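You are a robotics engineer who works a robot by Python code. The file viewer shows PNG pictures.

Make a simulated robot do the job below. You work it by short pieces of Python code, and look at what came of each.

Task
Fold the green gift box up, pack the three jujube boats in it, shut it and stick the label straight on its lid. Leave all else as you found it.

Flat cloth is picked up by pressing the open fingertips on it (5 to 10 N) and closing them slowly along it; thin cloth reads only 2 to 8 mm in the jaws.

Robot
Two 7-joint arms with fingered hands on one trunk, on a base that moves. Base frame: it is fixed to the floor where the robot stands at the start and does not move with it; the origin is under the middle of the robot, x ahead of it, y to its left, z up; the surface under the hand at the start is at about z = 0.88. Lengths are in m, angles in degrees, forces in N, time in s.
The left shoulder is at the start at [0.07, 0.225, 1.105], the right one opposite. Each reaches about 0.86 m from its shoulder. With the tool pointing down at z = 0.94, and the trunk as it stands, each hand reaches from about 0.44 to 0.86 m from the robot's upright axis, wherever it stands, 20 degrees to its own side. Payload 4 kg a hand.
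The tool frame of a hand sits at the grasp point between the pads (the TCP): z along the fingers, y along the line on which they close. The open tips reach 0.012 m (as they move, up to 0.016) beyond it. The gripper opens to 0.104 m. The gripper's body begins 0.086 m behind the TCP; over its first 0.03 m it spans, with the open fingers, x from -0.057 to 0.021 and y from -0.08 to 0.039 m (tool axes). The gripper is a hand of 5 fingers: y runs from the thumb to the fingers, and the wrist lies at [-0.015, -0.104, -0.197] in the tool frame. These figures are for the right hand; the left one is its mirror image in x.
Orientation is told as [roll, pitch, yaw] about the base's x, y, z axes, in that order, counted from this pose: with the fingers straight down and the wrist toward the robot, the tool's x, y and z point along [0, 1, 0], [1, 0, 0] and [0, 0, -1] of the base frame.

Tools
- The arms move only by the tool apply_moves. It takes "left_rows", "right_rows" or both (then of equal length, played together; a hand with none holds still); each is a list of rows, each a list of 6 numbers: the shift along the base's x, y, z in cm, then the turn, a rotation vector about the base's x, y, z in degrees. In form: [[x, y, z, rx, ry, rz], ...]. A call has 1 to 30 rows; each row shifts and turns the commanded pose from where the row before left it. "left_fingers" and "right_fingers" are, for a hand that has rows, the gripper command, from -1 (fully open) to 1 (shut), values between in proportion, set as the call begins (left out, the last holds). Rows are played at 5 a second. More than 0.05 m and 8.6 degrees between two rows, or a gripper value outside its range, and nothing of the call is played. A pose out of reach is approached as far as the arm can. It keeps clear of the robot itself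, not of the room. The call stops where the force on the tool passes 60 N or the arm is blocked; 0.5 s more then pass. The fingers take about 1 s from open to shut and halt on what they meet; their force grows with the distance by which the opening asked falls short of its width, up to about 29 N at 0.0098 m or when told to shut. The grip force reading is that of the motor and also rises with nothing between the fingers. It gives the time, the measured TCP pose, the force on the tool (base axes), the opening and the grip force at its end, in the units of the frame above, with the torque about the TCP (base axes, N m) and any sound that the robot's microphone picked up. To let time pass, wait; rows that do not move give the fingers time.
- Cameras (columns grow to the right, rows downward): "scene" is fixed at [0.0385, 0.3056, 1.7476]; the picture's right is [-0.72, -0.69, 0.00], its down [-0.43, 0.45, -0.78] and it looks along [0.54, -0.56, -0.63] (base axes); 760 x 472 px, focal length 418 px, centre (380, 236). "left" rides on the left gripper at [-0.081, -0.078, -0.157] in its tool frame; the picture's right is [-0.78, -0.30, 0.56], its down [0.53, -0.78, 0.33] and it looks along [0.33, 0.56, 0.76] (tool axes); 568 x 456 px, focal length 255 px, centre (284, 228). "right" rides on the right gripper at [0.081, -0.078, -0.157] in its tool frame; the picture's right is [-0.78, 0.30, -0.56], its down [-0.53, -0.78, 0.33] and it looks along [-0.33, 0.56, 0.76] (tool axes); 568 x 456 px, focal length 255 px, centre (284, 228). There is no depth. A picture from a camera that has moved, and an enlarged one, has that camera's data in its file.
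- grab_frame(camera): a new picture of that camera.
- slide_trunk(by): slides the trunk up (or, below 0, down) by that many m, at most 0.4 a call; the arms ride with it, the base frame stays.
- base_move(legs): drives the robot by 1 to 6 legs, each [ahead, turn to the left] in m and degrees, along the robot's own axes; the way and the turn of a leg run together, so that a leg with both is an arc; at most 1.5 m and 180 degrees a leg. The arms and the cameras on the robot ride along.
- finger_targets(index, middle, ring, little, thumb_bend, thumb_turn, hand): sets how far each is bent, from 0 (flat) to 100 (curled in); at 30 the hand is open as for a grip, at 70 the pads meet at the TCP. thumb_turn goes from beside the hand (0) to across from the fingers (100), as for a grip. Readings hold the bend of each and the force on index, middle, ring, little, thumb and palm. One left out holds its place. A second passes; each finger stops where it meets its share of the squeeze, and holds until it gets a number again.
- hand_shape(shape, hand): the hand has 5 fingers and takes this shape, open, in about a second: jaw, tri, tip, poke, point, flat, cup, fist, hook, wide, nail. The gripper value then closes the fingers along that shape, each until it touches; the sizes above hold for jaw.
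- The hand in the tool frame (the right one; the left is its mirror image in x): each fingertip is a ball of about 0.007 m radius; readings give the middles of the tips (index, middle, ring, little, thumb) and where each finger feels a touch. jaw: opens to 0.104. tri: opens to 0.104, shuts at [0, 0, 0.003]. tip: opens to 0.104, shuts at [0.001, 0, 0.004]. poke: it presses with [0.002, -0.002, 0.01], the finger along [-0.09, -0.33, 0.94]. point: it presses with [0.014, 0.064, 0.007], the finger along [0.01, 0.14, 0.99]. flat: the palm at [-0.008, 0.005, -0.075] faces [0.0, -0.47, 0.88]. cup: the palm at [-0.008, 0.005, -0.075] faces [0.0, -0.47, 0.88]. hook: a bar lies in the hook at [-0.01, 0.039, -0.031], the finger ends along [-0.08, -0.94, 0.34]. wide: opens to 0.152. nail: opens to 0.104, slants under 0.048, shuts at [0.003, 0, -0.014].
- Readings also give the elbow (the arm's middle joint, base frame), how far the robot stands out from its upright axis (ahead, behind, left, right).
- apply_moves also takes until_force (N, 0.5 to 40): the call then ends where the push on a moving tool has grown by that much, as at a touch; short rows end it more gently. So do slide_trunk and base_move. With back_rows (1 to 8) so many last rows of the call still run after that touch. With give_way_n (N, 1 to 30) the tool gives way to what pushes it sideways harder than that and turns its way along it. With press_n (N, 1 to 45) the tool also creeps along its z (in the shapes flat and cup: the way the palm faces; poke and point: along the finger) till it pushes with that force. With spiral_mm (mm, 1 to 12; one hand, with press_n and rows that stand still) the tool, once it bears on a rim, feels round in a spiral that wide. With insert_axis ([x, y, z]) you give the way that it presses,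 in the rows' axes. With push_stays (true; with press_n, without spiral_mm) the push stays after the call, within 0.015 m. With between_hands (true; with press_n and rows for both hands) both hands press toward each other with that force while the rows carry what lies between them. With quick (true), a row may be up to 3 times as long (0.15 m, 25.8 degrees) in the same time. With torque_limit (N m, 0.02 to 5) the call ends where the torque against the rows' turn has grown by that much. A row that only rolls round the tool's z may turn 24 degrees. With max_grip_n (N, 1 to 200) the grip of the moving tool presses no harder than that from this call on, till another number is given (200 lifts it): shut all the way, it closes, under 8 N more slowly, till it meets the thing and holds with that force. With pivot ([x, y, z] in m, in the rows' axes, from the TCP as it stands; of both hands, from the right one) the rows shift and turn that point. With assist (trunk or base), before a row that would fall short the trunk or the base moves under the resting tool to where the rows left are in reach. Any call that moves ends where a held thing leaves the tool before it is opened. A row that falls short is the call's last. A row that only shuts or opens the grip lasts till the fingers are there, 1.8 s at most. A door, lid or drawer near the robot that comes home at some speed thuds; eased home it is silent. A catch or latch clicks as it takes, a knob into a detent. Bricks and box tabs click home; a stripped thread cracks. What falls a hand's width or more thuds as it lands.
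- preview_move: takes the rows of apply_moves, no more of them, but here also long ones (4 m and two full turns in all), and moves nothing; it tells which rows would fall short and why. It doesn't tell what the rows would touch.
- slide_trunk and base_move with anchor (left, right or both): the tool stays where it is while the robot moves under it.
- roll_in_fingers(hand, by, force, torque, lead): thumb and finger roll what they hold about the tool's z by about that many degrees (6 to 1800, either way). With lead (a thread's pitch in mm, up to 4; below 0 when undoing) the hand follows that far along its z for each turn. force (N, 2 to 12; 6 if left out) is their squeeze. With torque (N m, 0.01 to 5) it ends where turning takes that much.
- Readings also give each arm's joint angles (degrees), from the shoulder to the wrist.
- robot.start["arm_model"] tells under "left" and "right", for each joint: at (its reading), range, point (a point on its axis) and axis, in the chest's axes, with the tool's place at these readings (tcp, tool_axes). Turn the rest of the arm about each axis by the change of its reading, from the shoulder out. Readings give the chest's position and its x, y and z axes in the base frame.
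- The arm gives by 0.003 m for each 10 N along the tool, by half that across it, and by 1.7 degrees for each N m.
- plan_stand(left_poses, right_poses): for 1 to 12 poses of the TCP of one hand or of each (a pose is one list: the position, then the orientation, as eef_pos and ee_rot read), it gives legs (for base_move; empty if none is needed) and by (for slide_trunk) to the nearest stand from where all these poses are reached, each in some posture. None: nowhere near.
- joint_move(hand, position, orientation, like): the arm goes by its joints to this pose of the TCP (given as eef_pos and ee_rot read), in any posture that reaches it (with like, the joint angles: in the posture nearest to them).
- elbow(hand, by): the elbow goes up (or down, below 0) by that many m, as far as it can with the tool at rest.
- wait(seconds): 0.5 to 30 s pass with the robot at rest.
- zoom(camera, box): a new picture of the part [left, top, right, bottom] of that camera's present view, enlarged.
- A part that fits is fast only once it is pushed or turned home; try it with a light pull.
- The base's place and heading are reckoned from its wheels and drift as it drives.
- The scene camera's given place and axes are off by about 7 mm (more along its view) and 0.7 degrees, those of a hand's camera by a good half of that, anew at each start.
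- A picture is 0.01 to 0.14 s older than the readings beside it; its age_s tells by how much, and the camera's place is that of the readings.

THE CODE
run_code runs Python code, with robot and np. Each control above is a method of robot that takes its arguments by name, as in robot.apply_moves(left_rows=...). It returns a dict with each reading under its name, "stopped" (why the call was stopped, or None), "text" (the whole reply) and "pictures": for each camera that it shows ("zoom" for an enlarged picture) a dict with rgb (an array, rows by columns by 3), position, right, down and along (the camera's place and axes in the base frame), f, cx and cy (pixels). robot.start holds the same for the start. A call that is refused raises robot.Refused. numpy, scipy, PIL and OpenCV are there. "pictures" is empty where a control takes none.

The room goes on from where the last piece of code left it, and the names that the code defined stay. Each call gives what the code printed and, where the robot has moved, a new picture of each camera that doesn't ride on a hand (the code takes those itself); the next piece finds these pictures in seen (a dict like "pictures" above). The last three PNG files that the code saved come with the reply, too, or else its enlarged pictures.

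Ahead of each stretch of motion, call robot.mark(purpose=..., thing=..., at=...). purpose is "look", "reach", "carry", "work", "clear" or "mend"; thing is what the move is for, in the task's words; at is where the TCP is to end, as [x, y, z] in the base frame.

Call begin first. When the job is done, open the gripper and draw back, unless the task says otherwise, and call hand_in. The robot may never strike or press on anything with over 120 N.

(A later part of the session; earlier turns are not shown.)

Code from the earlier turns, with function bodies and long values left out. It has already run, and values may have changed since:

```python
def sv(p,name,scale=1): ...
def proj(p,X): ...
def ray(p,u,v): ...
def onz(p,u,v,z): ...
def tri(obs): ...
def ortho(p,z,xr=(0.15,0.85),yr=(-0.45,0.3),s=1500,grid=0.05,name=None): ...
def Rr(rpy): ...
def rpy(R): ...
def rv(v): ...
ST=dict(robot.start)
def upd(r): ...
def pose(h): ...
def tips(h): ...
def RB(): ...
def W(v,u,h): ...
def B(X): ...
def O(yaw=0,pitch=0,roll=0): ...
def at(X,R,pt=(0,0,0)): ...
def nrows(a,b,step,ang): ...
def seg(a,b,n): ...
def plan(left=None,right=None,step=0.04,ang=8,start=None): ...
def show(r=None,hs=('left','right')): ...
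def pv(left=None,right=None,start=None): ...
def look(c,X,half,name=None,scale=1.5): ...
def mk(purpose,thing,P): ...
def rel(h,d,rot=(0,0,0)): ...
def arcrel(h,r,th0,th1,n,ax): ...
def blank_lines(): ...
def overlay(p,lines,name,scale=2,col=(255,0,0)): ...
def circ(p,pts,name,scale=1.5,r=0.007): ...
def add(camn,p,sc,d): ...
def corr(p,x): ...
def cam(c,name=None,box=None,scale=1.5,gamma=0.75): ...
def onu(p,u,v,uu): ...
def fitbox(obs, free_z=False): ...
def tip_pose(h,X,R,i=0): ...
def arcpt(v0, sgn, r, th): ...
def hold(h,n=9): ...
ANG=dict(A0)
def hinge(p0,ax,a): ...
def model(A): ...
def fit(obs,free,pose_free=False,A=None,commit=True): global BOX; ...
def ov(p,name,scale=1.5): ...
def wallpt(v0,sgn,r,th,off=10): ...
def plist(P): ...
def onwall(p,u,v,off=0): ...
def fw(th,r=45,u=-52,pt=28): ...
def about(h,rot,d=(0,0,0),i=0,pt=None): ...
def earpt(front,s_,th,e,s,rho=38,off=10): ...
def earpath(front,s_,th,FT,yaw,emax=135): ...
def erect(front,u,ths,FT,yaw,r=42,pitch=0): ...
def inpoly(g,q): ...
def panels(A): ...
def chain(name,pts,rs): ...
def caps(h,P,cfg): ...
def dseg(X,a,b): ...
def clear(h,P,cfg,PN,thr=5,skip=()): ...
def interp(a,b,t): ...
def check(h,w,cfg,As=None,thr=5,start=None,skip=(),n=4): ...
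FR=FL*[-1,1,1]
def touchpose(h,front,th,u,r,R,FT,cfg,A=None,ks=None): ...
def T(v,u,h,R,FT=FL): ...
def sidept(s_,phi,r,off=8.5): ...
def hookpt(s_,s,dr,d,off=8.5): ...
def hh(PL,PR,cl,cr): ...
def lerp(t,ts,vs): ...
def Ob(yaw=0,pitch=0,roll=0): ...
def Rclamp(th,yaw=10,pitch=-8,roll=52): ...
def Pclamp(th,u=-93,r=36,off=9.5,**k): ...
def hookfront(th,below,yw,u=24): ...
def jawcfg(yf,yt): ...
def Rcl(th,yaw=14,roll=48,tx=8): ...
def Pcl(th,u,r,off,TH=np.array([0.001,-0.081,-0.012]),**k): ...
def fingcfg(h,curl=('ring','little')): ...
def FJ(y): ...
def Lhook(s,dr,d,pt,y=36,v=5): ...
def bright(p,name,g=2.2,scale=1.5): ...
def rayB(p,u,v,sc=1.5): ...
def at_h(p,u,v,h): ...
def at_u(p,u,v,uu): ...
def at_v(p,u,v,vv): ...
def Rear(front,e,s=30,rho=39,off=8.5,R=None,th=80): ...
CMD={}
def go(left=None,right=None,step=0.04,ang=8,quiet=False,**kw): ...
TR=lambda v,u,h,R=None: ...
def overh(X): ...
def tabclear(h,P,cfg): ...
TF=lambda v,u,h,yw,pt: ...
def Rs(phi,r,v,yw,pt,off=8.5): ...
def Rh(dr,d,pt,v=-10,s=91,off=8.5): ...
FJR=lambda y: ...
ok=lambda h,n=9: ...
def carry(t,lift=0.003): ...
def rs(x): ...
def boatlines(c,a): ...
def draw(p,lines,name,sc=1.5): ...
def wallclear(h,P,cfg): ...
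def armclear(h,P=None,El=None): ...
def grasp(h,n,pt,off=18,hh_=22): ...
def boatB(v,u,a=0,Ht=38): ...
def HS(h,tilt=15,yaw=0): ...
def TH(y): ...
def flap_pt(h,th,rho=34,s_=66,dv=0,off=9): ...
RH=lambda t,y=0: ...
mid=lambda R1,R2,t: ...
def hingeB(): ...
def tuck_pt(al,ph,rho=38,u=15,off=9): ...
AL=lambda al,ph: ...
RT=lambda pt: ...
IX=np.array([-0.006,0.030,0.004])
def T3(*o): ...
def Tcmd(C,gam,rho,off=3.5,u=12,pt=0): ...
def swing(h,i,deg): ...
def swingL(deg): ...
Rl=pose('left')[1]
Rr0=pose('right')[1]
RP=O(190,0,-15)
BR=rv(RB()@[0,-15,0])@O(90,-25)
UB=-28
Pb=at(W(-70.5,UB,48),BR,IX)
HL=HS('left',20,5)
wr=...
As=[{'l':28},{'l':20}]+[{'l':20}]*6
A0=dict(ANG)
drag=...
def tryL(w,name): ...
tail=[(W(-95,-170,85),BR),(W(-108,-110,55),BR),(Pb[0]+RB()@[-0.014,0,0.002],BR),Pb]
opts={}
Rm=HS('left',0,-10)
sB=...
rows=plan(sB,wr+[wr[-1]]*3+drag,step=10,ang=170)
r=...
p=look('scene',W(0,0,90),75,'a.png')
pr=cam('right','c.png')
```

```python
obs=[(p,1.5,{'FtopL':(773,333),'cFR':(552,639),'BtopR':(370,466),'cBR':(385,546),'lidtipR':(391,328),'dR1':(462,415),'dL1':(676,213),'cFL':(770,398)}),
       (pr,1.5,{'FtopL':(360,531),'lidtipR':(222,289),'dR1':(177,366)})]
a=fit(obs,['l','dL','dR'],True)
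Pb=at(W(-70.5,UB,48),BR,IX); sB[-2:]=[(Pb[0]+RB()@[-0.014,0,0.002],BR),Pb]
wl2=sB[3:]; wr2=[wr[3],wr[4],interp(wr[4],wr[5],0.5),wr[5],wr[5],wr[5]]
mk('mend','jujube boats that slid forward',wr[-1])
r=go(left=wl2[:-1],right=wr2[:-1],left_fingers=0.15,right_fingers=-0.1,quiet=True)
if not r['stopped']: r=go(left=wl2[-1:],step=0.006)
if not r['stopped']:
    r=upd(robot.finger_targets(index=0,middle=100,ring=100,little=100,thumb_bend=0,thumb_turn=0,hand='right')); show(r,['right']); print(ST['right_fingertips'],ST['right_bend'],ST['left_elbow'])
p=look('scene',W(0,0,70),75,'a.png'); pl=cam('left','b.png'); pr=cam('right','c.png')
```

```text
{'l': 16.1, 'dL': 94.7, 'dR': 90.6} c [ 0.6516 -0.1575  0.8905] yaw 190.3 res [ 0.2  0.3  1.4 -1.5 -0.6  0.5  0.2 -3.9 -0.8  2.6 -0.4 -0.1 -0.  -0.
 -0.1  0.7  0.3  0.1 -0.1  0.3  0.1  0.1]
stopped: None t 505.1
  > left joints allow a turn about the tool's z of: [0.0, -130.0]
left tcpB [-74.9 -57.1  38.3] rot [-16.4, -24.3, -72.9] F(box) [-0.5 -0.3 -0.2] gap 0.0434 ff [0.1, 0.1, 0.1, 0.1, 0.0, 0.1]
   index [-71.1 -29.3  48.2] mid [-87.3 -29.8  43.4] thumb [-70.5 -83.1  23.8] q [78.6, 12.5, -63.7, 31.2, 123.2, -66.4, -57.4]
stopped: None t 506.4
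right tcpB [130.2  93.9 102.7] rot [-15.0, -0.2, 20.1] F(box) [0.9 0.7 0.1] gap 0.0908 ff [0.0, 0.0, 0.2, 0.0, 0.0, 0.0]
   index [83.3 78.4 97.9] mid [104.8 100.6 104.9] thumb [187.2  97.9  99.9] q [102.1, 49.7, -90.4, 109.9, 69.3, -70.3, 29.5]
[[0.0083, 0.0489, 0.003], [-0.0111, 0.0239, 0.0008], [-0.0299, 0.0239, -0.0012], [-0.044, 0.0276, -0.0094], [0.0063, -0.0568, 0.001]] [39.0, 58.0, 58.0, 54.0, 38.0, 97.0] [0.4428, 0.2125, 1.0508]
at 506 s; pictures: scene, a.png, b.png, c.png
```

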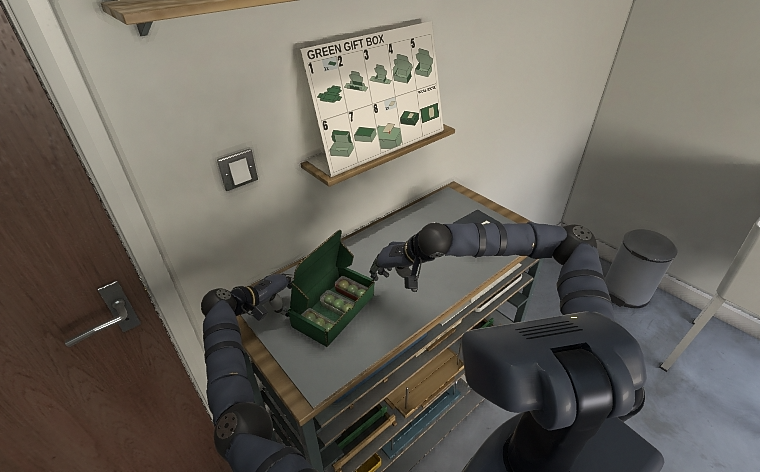

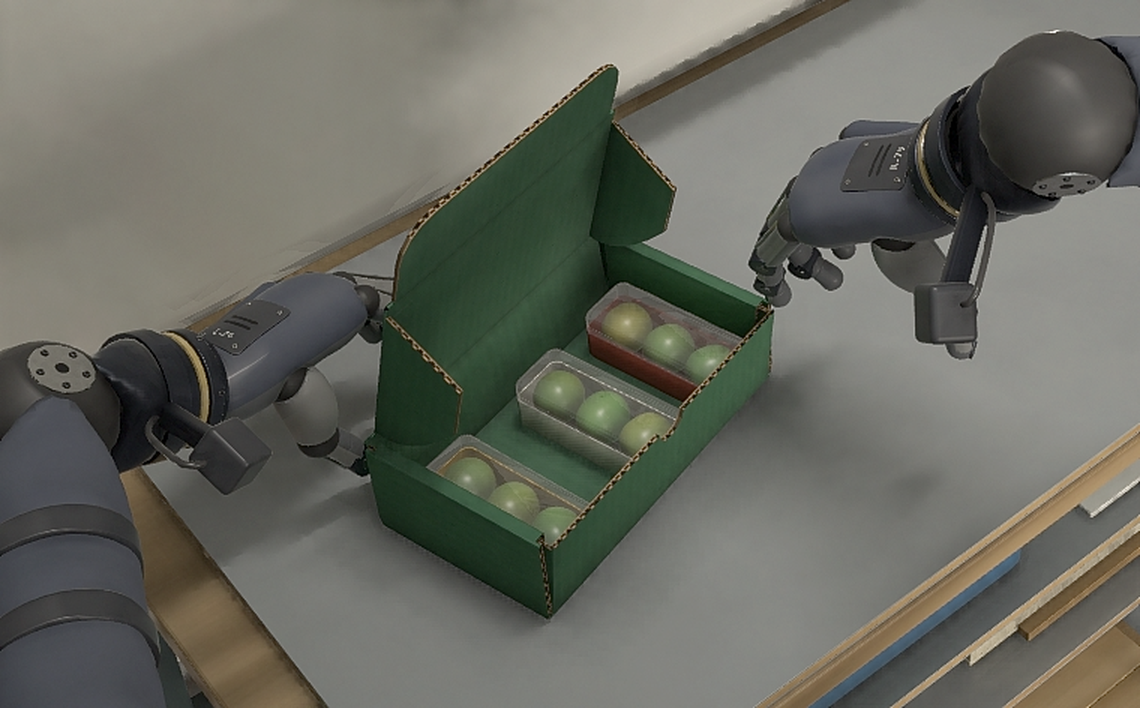

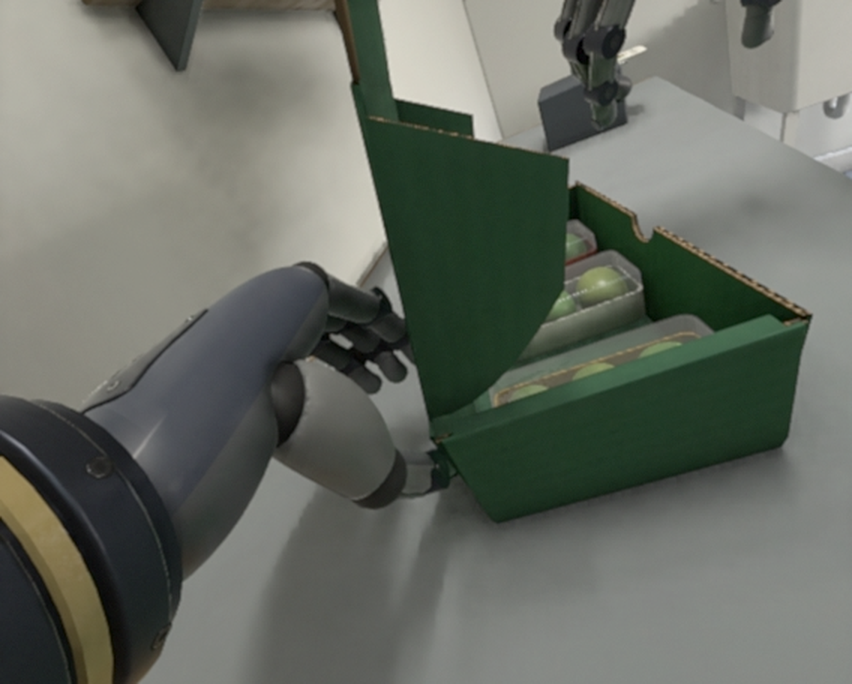

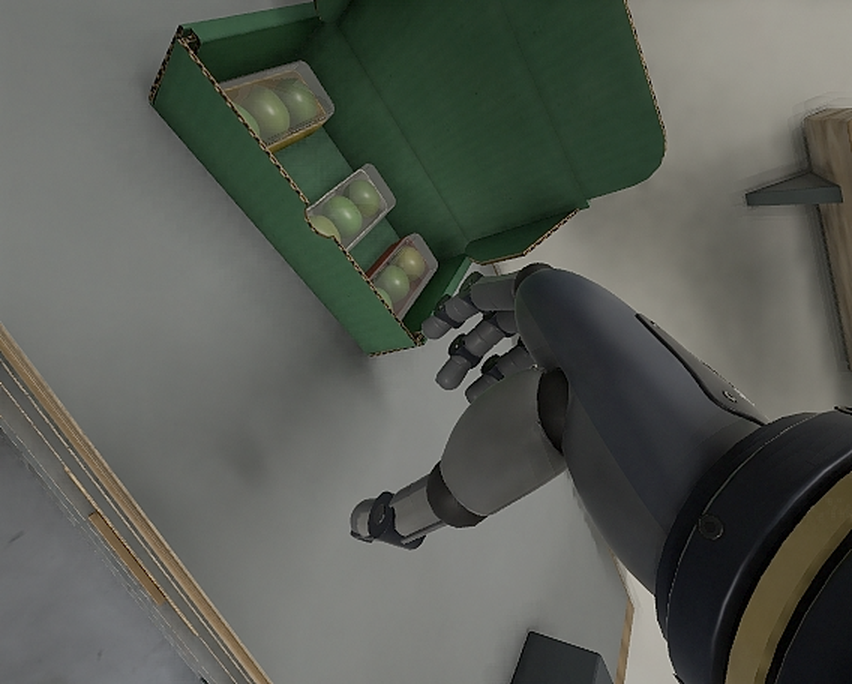

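```python
r=upd(robot.apply_moves(right_rows=[[0]*6]*4,max_grip_n=25)); show(r,['right']); print(ST['right_fingertips'],ST['right_bend'])
```

```text
stopped: None t 507.7
  > right joints allow a turn about the tool's z of: [160.0, -180.0]
right tcpB [130.2  93.9 102.7] rot [-15.0, -0.2, 20.1] F(box) [0.1 0.5 0.4] gap 0.1617 ff [0.0, 0.0, 0.0, 0.1, 0.1, 0.1]
   index [ 38.5  59.6 123.1] mid [144.9  98.7 135. ] thumb [215.3  56.  105.5] q [102.1, 49.7, -90.4, 109.9, 69.3, -70.3, 29.5]
[[0.0123, 0.0963, -0.024], [-0.0105, -0.0151, -0.0306], [-0.0245, -0.0175, -0.0297], [-0.0338, -0.0149, -0.0237], [0.0493, -0.0773, -0.0163]] [1.0, 86.0, 84.0, 80.0, 6.0, 66.0]
at 508 s; pictures: scene
```

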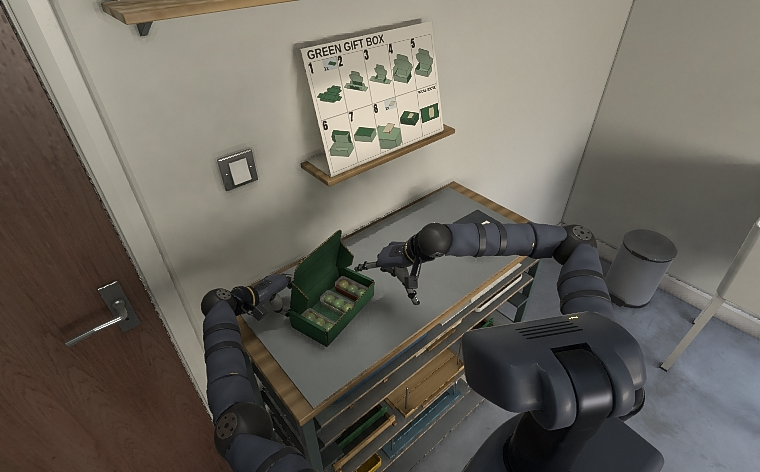

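```python
FRn=np.array([0.0123,0.0963,-0.024])
def dragboat(name,u0,du,dv=-17.5,v0=24):
    mk('mend',name,at(W(v0+dv,u0+du,44),RP,FRn))
    r=go(right=[at(W(v0,u0,54),RP,FRn)],step=0.025,quiet=True)
    if r['stopped']: return r
    r=go(right=[at(W(v0,u0,36),RP,FRn)],step=0.005,until_force=2,quiet=True); t0=B(tips('right')[0])
    d=RB()@np.array([dv,du,0])/10/5
    r=upd(robot.apply_moves(right_rows=[[0]*6]+[[*d,0,0,0]]*5,press_n=3,insert_axis=[0,0,-1])); CMD['right']=None
    show(r,['right']); print('tip moved',B(tips('right')[0])-t0, ST['right_touch'],ST['left_finger forces'])
    return r
r=dragboat('red jujube boat',74,-9)
print(ST['right_fingertips'],ST['right_bend'])
p=look('scene',W(0,20,40),45,'a.png'); pr=cam('right','c.png')
```

```text
stopped: None t 511.8
  > right joints allow a turn about the tool's z of: [150.0, -180.0]
right tcpB [98.2 99.9 17.7] rot [-14.9, -0.2, 20.1] F(box) [1.3 0.4 0.9] gap 0.1694 ff [0.0, 1.7, 0.0, 0.1, 0.0, 0.0]
   index [ 3.4 64.3 44.4] mid [106.2  94.7  76.1] thumb [166.2 -15.8  76.9] q [92.0, 46.5, -93.1, 104.1, 59.6, -62.1, 30.8]
tip moved [-19.7  -9.9   3. ] [None, [-0.0109, 0.0321, -0.0394], None, None, None] [0.1, 0.0, 0.1, 0.1, 0.1, 0.1]
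[[0.0114, 0.0996, -0.0303], [-0.0088, -0.0068, -0.0581], [-0.0249, -0.0089, -0.0628], [-0.0361, -0.0092, -0.0674], [0.1061, -0.047, -0.0896]] [0.0, 100.0, 100.0, 100.0, 0.0, 1.0]
at 512 s; pictures: scene, a.png, c.png
```

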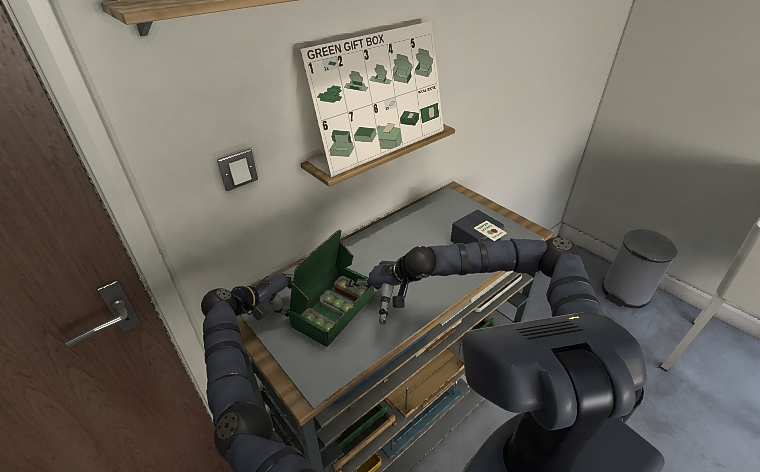

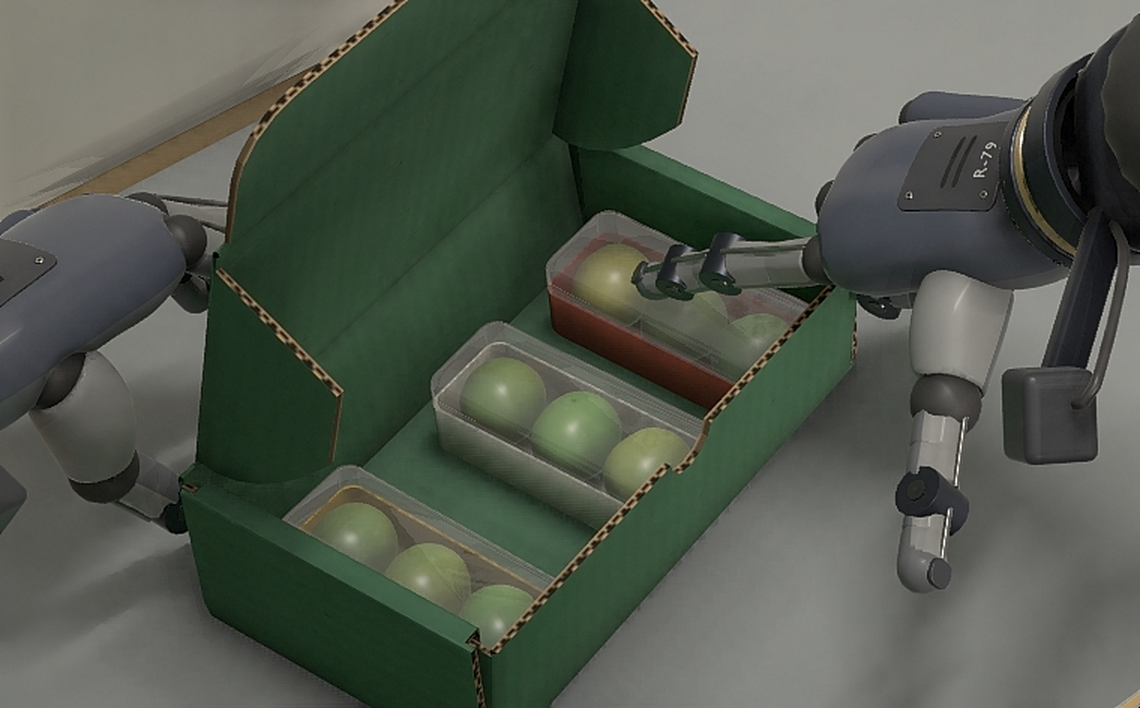

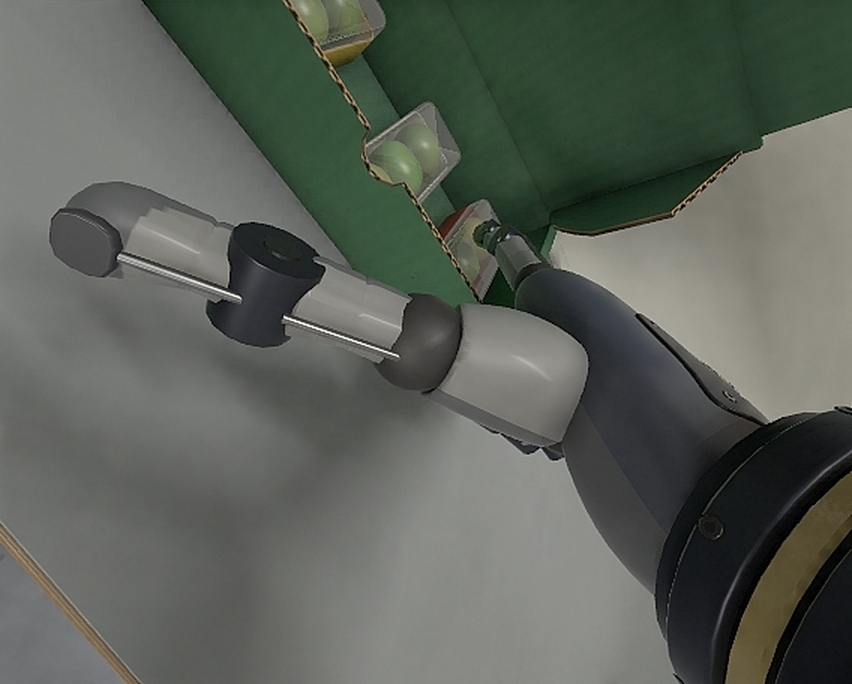

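```python
print('mid touch',B(pose('right')[0]+pose('right')[1]@np.array(ST['right_touch'][1])))
a=fit([(p,1.5,{'BtopR':(181,476),'cBR':(212,611),'lidtipR':(217,256),'dR1':(338,393),'dL1':(695,54),'FtopR':(481,652),'nR':(668,466),'nL':(708,420),'cFL':(852,364)})],['l','dL','dR'],True,commit=False)
draw(p,boatB(9,74,0,37)+boatB(9,9,0,37)+boatB(9,-69,0,37),'a.png')
print(ST['right_fingertips'][0],B(tips('right')[0]),B(pose('right')[0]))
```

```text
mid touch [66.6 94.8 58.7]
{'l': 15.8, 'dL': 94.2, 'dR': 90.7} c [ 0.6513 -0.1573  0.8905] yaw 190.4 res [ 0.8  1.7 -0.3 -3.2 -0.1  0.3 -0.2 -0.2  0.1  0.1  2.8 -0.2 -1.1 -0.4
 -0.5 -0.1  0.1  1. ]
[0.0114, 0.0996, -0.0303] [ 3.4 64.3 44.4] [98.2 99.9 17.7]
at 512 s; pictures: a.png
```

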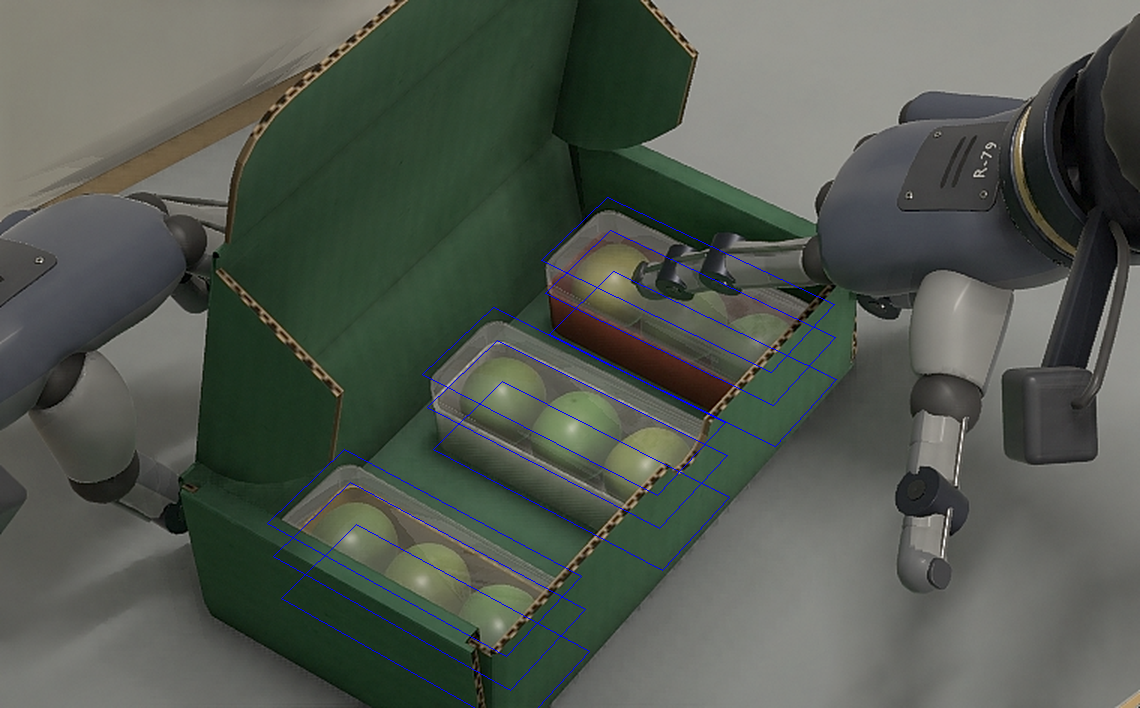

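```python
RP=O(190,7,-15); FRn=np.array([0.0114,0.0985,-0.028])
def dragboat(name,u0,du,dv=-17.5,v0=37,pre=[]):
    mk('mend',name,at(W(v0+dv,u0+du,41),RP,FRn))
    r=go(right=pre+[at(W(v0,u0,49),RP,FRn),at(W(v0,u0,38),RP,FRn)],step=0.02,quiet=True,until_force=4)
    if r['stopped']: return r
    r=upd(robot.apply_moves(right_rows=[[0]*6]*2,press_n=2.5,insert_axis=[0,0,-1])); t0=B(tips('right')[0]); print('start',t0,ST['right_finger forces'])
    d=RB()@np.array([dv,du,0])/10/5
    r=upd(robot.apply_moves(right_rows=[[*d,0,0,0]]*5,press_n=2.5,insert_axis=[0,0,-1])); CMD['right']=None
    show(r,['right']); print('tip moved',B(tips('right')[0])-t0, ST['right_touch'],ST['left_finger forces'])
    return r
r=dragboat('red jujube boat',74,-9,pre=[rel('right',[8,3,6])])
p=look('scene',W(0,20,40),45); draw(p,boatB(9,74,0,34)+boatB(9,9,0,34)+boatB(9,-69,0,34),'a.png'); pl=cam('left','b.png')
```

```text
start [37.6 72.8 40.1] [5.4, 0.0, 0.0, 0.1, 0.0, 0.1]
stopped: None t 516.5
  > right joints allow a turn about the tool's z of: [170.0, -150.0]
right tcpB [113.7  97.   31.4] rot [-14.9, 6.5, 20.4] F(box) [-0.3 -0.   2. ] gap 0.1699 ff [2.8, 0.0, 0.1, 0.1, 0.0, 0.0]
   index [20.1 64.4 40.7] mid [116.   90.8  89.2] thumb [175.2 -19.6  95.7] q [94.4, 45.1, -92.1, 103.1, 66.7, -69.3, 26.5]
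tip moved [-17.5  -8.4   0.6] [[0.0113, 0.0971, -0.0187], None, None, None, None] [0.0, 0.0, 0.0, 0.0, 0.1, 0.1]
at 517 s; pictures: scene, a.png, b.png
```

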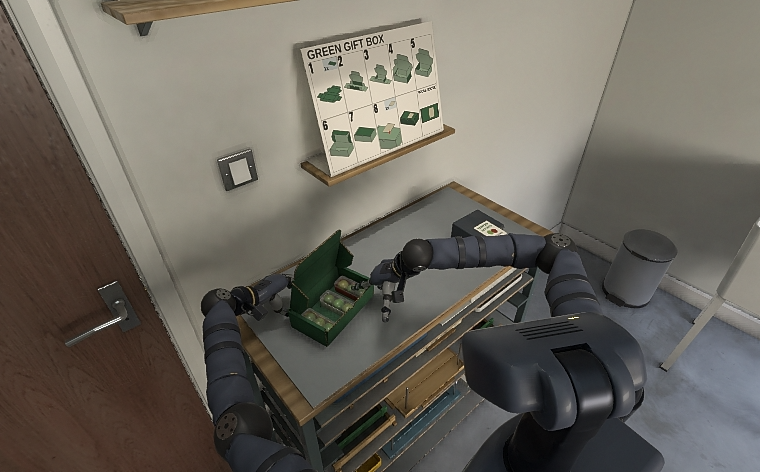

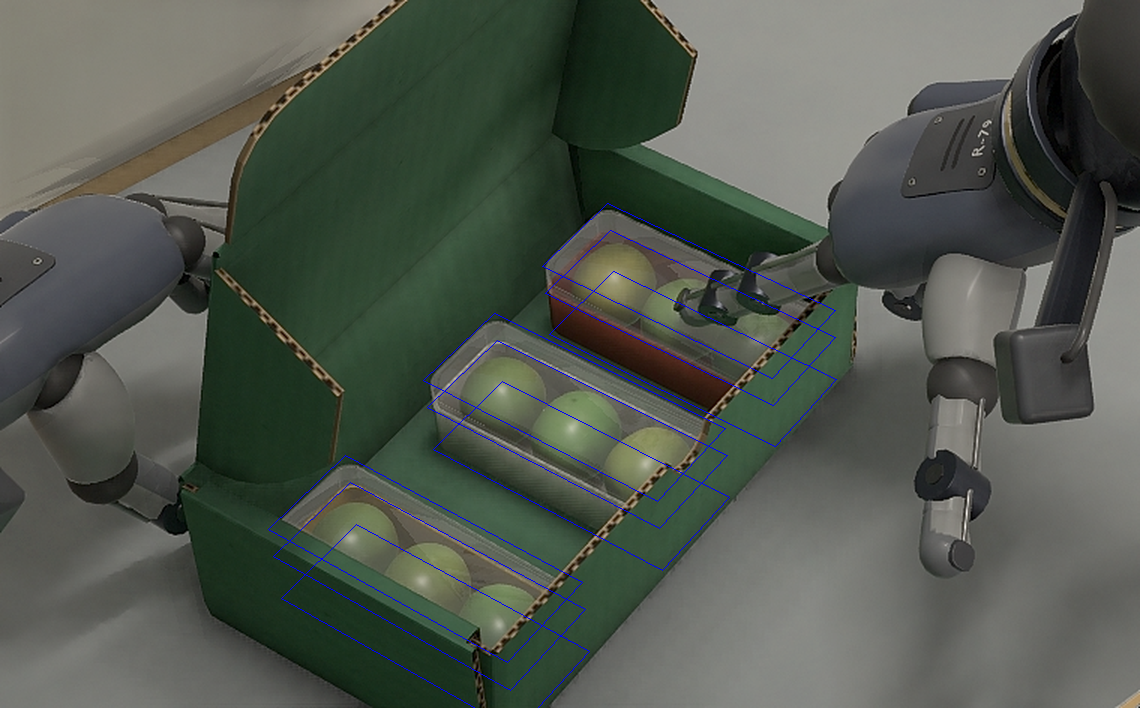

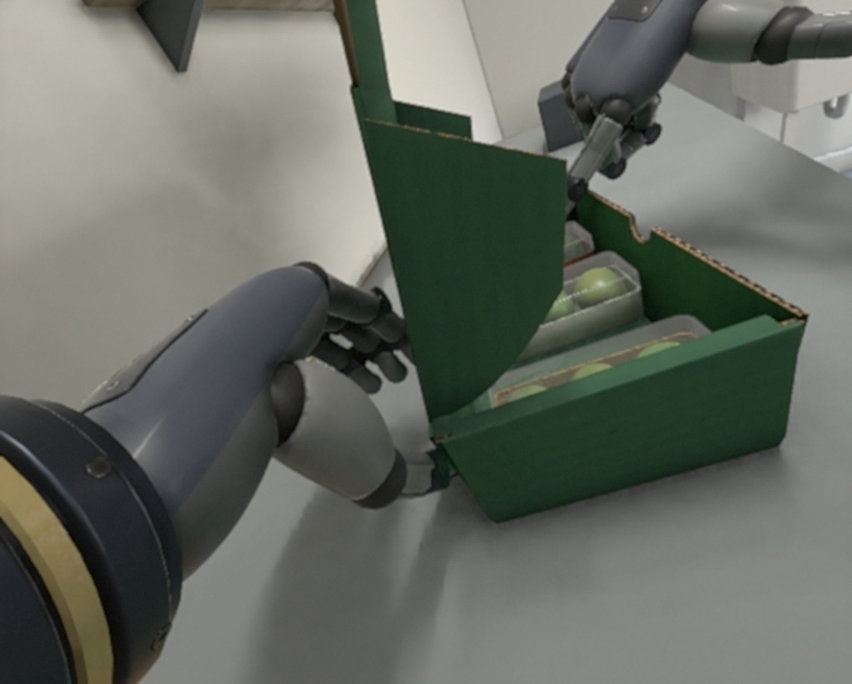

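```python
mk('mend','red jujube boat',pose('right')[0]+RB()@np.array([-0.006,-0.008,0]))
t0=B(tips('right')[0]); d=RB()@np.array([-6,-8,0])/10/4
r=upd(robot.apply_moves(right_rows=[[0]*6]*2+[[*d,0,0,0]]*4+[[0]*6]*4,press_n=9,insert_axis=[0,0,-1])); CMD['right']=None
show(r,['right']); print('tip moved',B(tips('right')[0])-t0, ST['right_touch'],np.round(np.array(ST['right_mean force'])@RB(),2))
p=look('scene',W(0,20,40),45); draw(p,boatB(9,74,0,34)+boatB(9,9,0,34)+boatB(9,-69,0,34),'a.png')
```

```text
stopped: None t 519.0
  > right joints allow a turn about the tool's z of: [170.0, -150.0]
right tcpB [108.6  87.9  26.1] rot [-15.1, 5.5, 20.7] F(box) [2.2 0.4 7.1] gap 0.1723 ff [7.1, 0.0, 0.1, 0.0, 0.0, 0.0]
   index [14.7 60.6 39.4] mid [112.   81.8  83.9] thumb [171.9 -28.3  89.2] q [93.5, 43.9, -91.9, 102.9, 65.1, -68.5, 27.8]
tip moved [-5.4 -3.8 -1.3] [[0.0051, 0.0962, -0.0196], None, None, None, None] [ 1.55 -0.12  8.8 ]
at 519 s; pictures: scene, a.png
```

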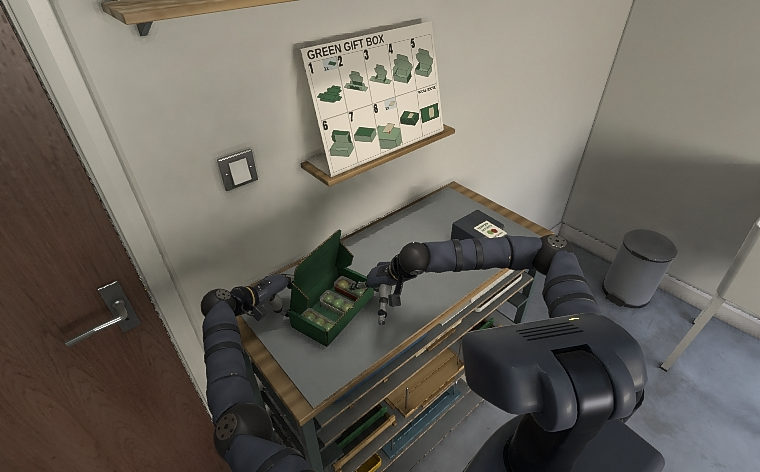

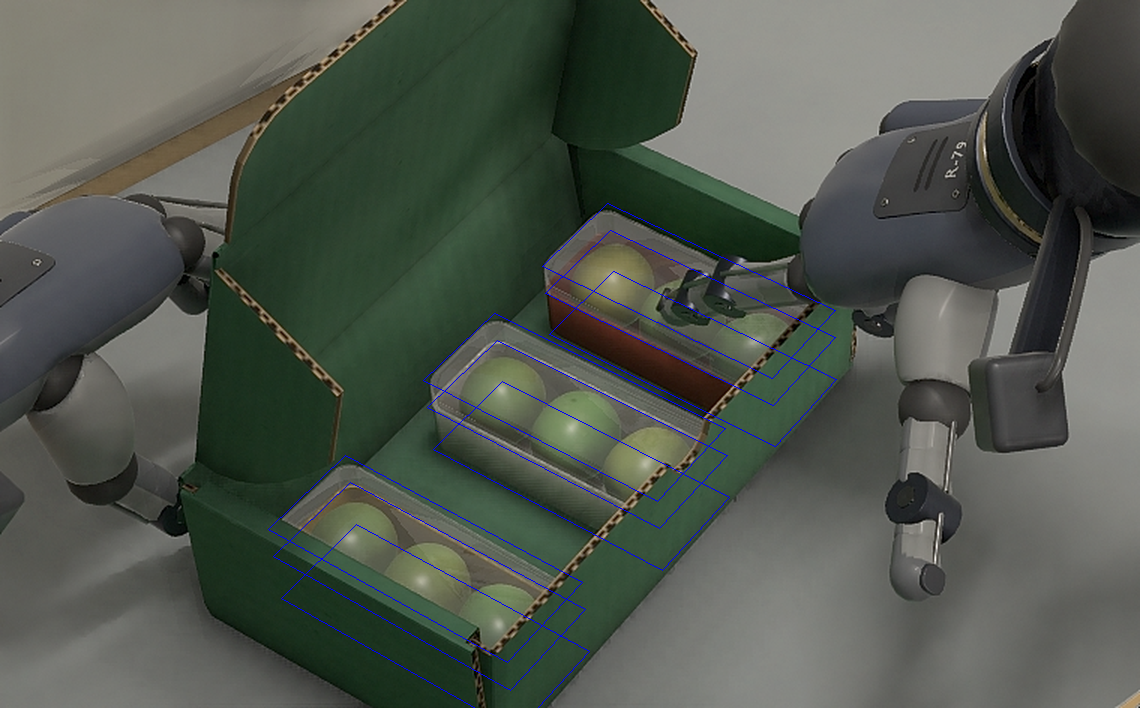

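```python
ANG.update(l=15.8,dL=94.2,dR=90.7); PN=panels(ANG)
def WP(h,pt,lean): return rv(RB()@[0,lean,0])@O(90 if h=='left' else -90,pt)
for pt in (0,-12,-25):
  for lean in (0,8,15,22):
    for v0 in (38,44):
      R=WP('left',pt,lean); P=(W(v0,-100,50),R)
      c=clear('left',P,jawcfg(12,13),PN,6,skip=('inR','outR','eFR')); c2=clear('left',(W(v0,-100,52),R),jawcfg(24,25),PN,4)
      t=[B(P[0]+R@np.array(x)/1000) for x in ((-6,11,4),(11,11,4),(28,11,0),(0,-12,3))]
      print(pt,lean,v0,c,c2,'h',[x[2] for x in t])
```

```text
0 0 38 {'palm-dR': -2.5} {'palm-dR': -0.9} h [np.float64(46.0), np.float64(46.0), np.float64(50.0), np.float64(47.0)]
0 0 44 {'palm-dR': 0.6, 'index-front': 3.5} {'palm-dR': 2.1} h [np.float64(46.0), np.float64(46.0), np.float64(50.0), np.float64(47.0)]
0 8 38 {'little-dR': 5.8} {} h [np.float64(45.2), np.float64(47.6), np.float64(53.9), np.float64(47.0)]
0 8 44 {'index-front': 2.1} {'index-front': 2.7} h [np.float64(45.2), np.float64(47.6), np.float64(53.9), np.float64(47.0)]
0 15 38 {'little-dR': 5.9} {} h [np.float64(44.6), np.float64(49.0), np.float64(57.2), np.float64(47.1)]
0 15 44 {'index-front': 0.6} {'index-front': 1.4} h [np.float64(44.6), np.float64(49.0), np.float64(57.2), np.float64(47.1)]
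0 22 38 {'index-front': 4.1} {} h [np.float64(44.0), np.float64(50.4), np.float64(60.5), np.float64(47.2)]
0 22 44 {'index-front': -1.2} {'index-front': -0.0} h [np.float64(44.0), np.float64(50.4), np.float64(60.5), np.float64(47.2)]
-12 0 38 {'palm-dR': -7.6, 'ring-dR': 2.7, 'little-dR': -1.6} {'palm-dR': -6.0, 'ring-dR': 3.8, 'little-dR': -0.4} h [np.float64(48.4), np.float64(48.4), np.float64(52.3), np.float64(44.6)]
-12 0 44 {'palm-dR': -4.4, 'index-front': 4.3, 'little-dR': -0.7} {'palm-dR': -2.7, 'little-dR': 0.9} h [np.float64(48.4), np.float64(48.4), np.float64(52.3), np.float64(44.6)]
-12 8 38 {'palm-dR': 4.3, 'little-dR': 0.0} {} h [np.float64(47.6), np.float64(49.9), np.float64(56.2), np.float64(44.6)]
-12 8 44 {'index-front': 2.8, 'little-dR': 2.4} {'index-front': 4.0} h [np.float64(47.6), np.float64(49.9), np.float64(56.2), np.float64(44.6)]
-12 15 38 {'little-dR': 1.3} {} h [np.float64(46.9), np.float64(51.3), np.float64(59.5), np.float64(44.8)]
-12 15 44 {'index-front': 1.1, 'little-dR': 5.3} {'index-front': 3.0} h [np.float64(46.9), np.float64(51.3), np.float64(59.5), np.float64(44.8)]
-12 22 38 {'index-front': 4.7, 'little-dR': 3.5} {} h [np.float64(46.2), np.float64(52.6), np.float64(62.6), np.float64(45.0)]
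-12 22 44 {'index-front': -0.6} {'index-front': 1.2} h [np.float64(46.2), np.float64(52.6), np.float64(62.6), np.float64(45.0)]
-25 0 38 {'palm-dR': 5.0, 'ring-dR': -3.9, 'little-dR': -10.1} {'ring-dR': -5.0, 'little-dR': -9.5} h [np.float64(51.0), np.float64(51.0), np.float64(54.6), np.float64(42.2)]
-25 0 44 {'index-front': 4.5, 'ring-dR': 1.5, 'little-dR': -10.3} {'ring-dR': 0.9, 'little-dR': -10.3} h [np.float64(51.0), np.float64(51.0), np.float64(54.6), np.float64(42.2)]
-25 8 38 {'ring-dR': 5.6, 'little-dR': -9.8} {'little-dR': -9.8} h [np.float64(50.2), np.float64(52.5), np.float64(58.5), np.float64(42.3)]
-25 8 44 {'index-front': 3.7, 'little-dR': -6.4} {'index-front': 4.0, 'little-dR': -6.5} h [np.float64(50.2), np.float64(52.5), np.float64(58.5), np.float64(42.3)]
-25 15 38 {'little-dR': -4.0} {'little-dR': -2.8} h [np.float64(49.4), np.float64(53.8), np.float64(61.7), np.float64(42.5)]
-25 15 44 {'index-front': 2.5, 'little-dR': 1.8} {'index-front': 3.0, 'little-dR': 2.6} h [np.float64(49.4), np.float64(53.8), np.float64(61.7), np.float64(42.5)]
-25 22 38 {'index-front': 5.1, 'little-dR': 1.5} {'little-dR': 3.7} h [np.float64(48.7), np.float64(55.1), np.float64(64.8), np.float64(42.8)]
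-25 22 44 {'index-front': 0.3} {'index-front': 1.7} h [np.float64(48.7), np.float64(55.1), np.float64(64.8), np.float64(42.8)]
at 519 s; pictures: none, as the robot has not moved
```

```python
WL=WP('left',-5,9); WR=WP('right',-5,9); Rr0=pose('right')[1]
sC=[(W(-92,-64,45),BR),(W(-100,-150,68),mid(BR,WL,0.15)),(W(-45,-180,95),mid(BR,WL,0.55)),(W(42,-150,95),WL),(W(39,-102,82),WL),(W(39,-100,50),WL)]
tC=[rel('right',[5,3,58]),(W(105,115,110),mid(Rr0,WR,0.3)),(W(80,140,120),mid(Rr0,WR,0.7)),(W(50,150,120),WR)]
check('left',sC,jawcfg(26,27),thr=6); check('right',tC[1:],jawcfg(26,27),start=tC[0],thr=8)
def rot_about(P,pt,axisB,deg,frac=1.0):
    ax=RB()@np.array(axisB,float); ax/=np.linalg.norm(ax); X=W(*pt)
    return (X+rv(deg*ax)@(P[0]-X),rv(frac*deg*ax)@P[1])
tA_=[rot_about(sC[-1],(0,104.5,-3),(-1,0,0),d,0.8) for d in (8,16,22,28)]
print([B(x[0]) for x in tA_])
rows=plan(sC+tA_,tC,step=10,ang=170); r=robot.preview_move(**rows); print(r['text'].split('\n')[0])
if r['text'].startswith('every'):
    mk('mend','green gift box (pinch its left wall to tilt the boats)',sC[-1])
    r=go(left=sC[:1],right=tC[:1],step=0.025,quiet=True)
    if not r['stopped']: r=go(left=sC[1:5],right=tC[1:],left_fingers=0.3,right_fingers=0.3); print(ST['right_shape'],ST['right_bend'])
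p=look('scene',W(0,0,70),75,'a.png'); pl=cam('left','b.png'); pr=cam('right','c.png')
```

```text
0 {'index-back': 5.5, 'thumb-back': 6.0}
1 {}
2 {}
3 {}
4 {'ring-dR': 3.3, 'little-dR': -7.4}
5 {'little-dR': 5.0}
0 {}
1 {}
2 {}
[array([ 39. , -90.6,  77.9]), array([ 39. , -77.5, 104.3]), array([ 39. , -65.3, 122.7]), array([ 39. , -51.2, 139.8])]
every row is in reach
stopped: None t 523.5
  > left joints allow a turn about the tool's z of: [140.0, -190.0]
  > right joints allow a turn about the tool's z of: [230.0, 0.0]
left tcpB [  39.6 -102.6   80.6] rot [8.7, -5.0, -80.7] F(box) [ 0.5  0.  -0.1] gap 0.0367 ff [0.0, 0.0, 0.0, 0.5, 0.1, 0.0]
   index [ 45.9 -76.7  78.3] mid [ 28.2 -77.7  81. ] thumb [  38.5 -127.4   75.1] q [89.0, 33.5, -79.5, 92.2, 91.0, -57.3, -14.9]
right tcpB [ 51.4 152.3 117.3] rot [-9.2, -3.4, 100.9] F(box) [0.5 0.5 0. ] gap 0.037 ff [0.0, 0.1, 0.0, 0.0, 0.0, 0.1]
   index [ 57.  127.  113.7] mid [ 40.  127.4 116. ] thumb [ 50.  177.4 112.7] q [95.2, 19.1, -72.1, 21.6, 115.7, -104.2, -102.3]
jaw [56.0, 56.0, 56.0, 56.0, 56.0, 100.0]
at 524 s; pictures: scene, a.png, b.png, c.png
```

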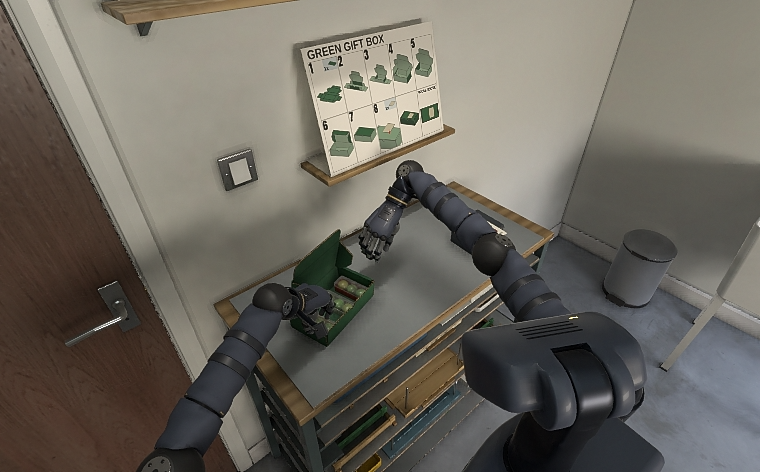

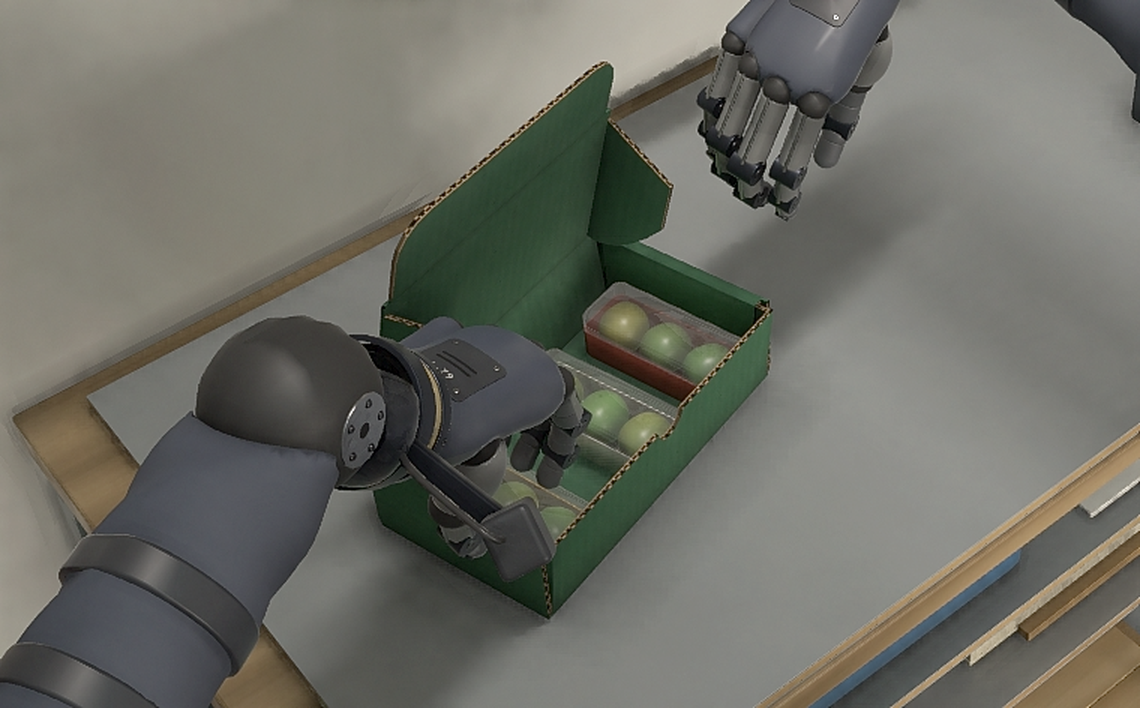

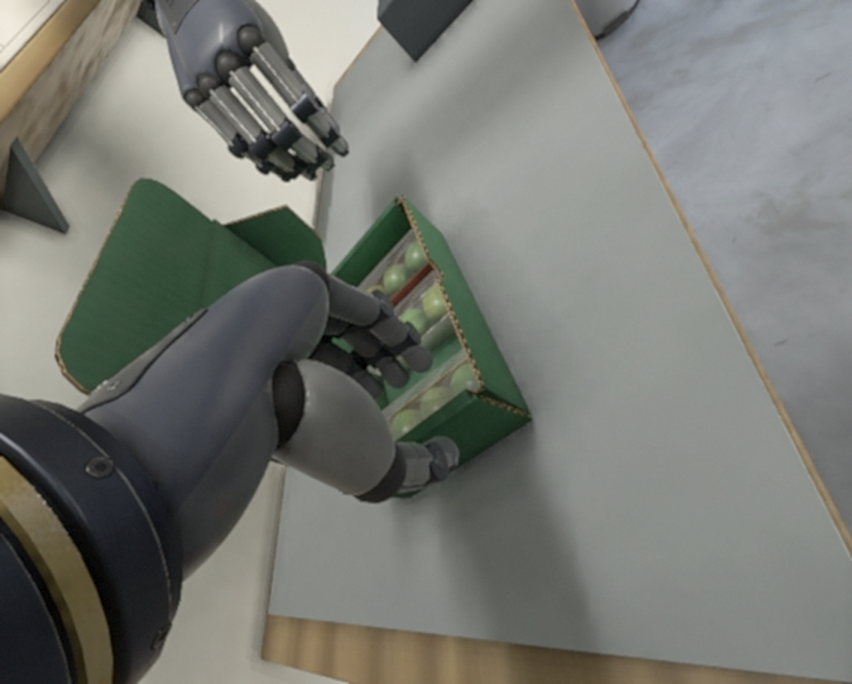

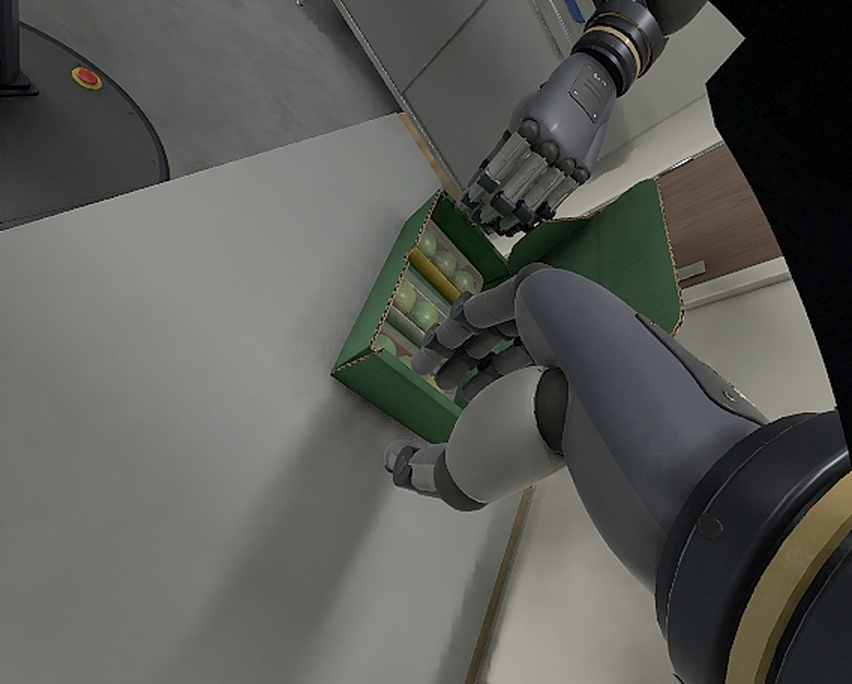

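```python
r=go(left=[(W(41,-101,65),WL),(W(40,-100,50),WL)],step=0.012,quiet=True)
if not r['stopped']:
    r=upd(robot.apply_moves(left_rows=[[0]*6],left_fingers=1,max_grip_n=14)); show(r,['left']); print(ST['left_touch'])
p=look('scene',W(0,-30,70),60,'a.png'); pl=cam('left','b.png'); pr=look('right',W(0,-40,70),110,'c.png')
```

```text
stopped: None t 526.7
  > left joints allow a turn about the tool's z of: [140.0, -180.0]
left tcpB [  41.  -100.9   49.2] rot [8.7, -5.0, -80.8] F(box) [0.1 0.6 0.4] gap 0.0055 ff [2.4, 0.1, 0.7, 0.2, 1.3, 0.0]
   index [ 47.2 -93.3  43.6] mid [ 29.4 -91.9  47.7] thumb [  41.1 -114.8   44.8] q [85.8, 33.3, -80.5, 92.5, 88.3, -54.5, -15.0]
[[-0.0065, 0.0034, 0.0057], None, [0.0281, 0.002, -0.0002], None, [-0.0001, -0.0084, 0.0045]]
at 527 s; pictures: scene, a.png, b.png, c.png
```

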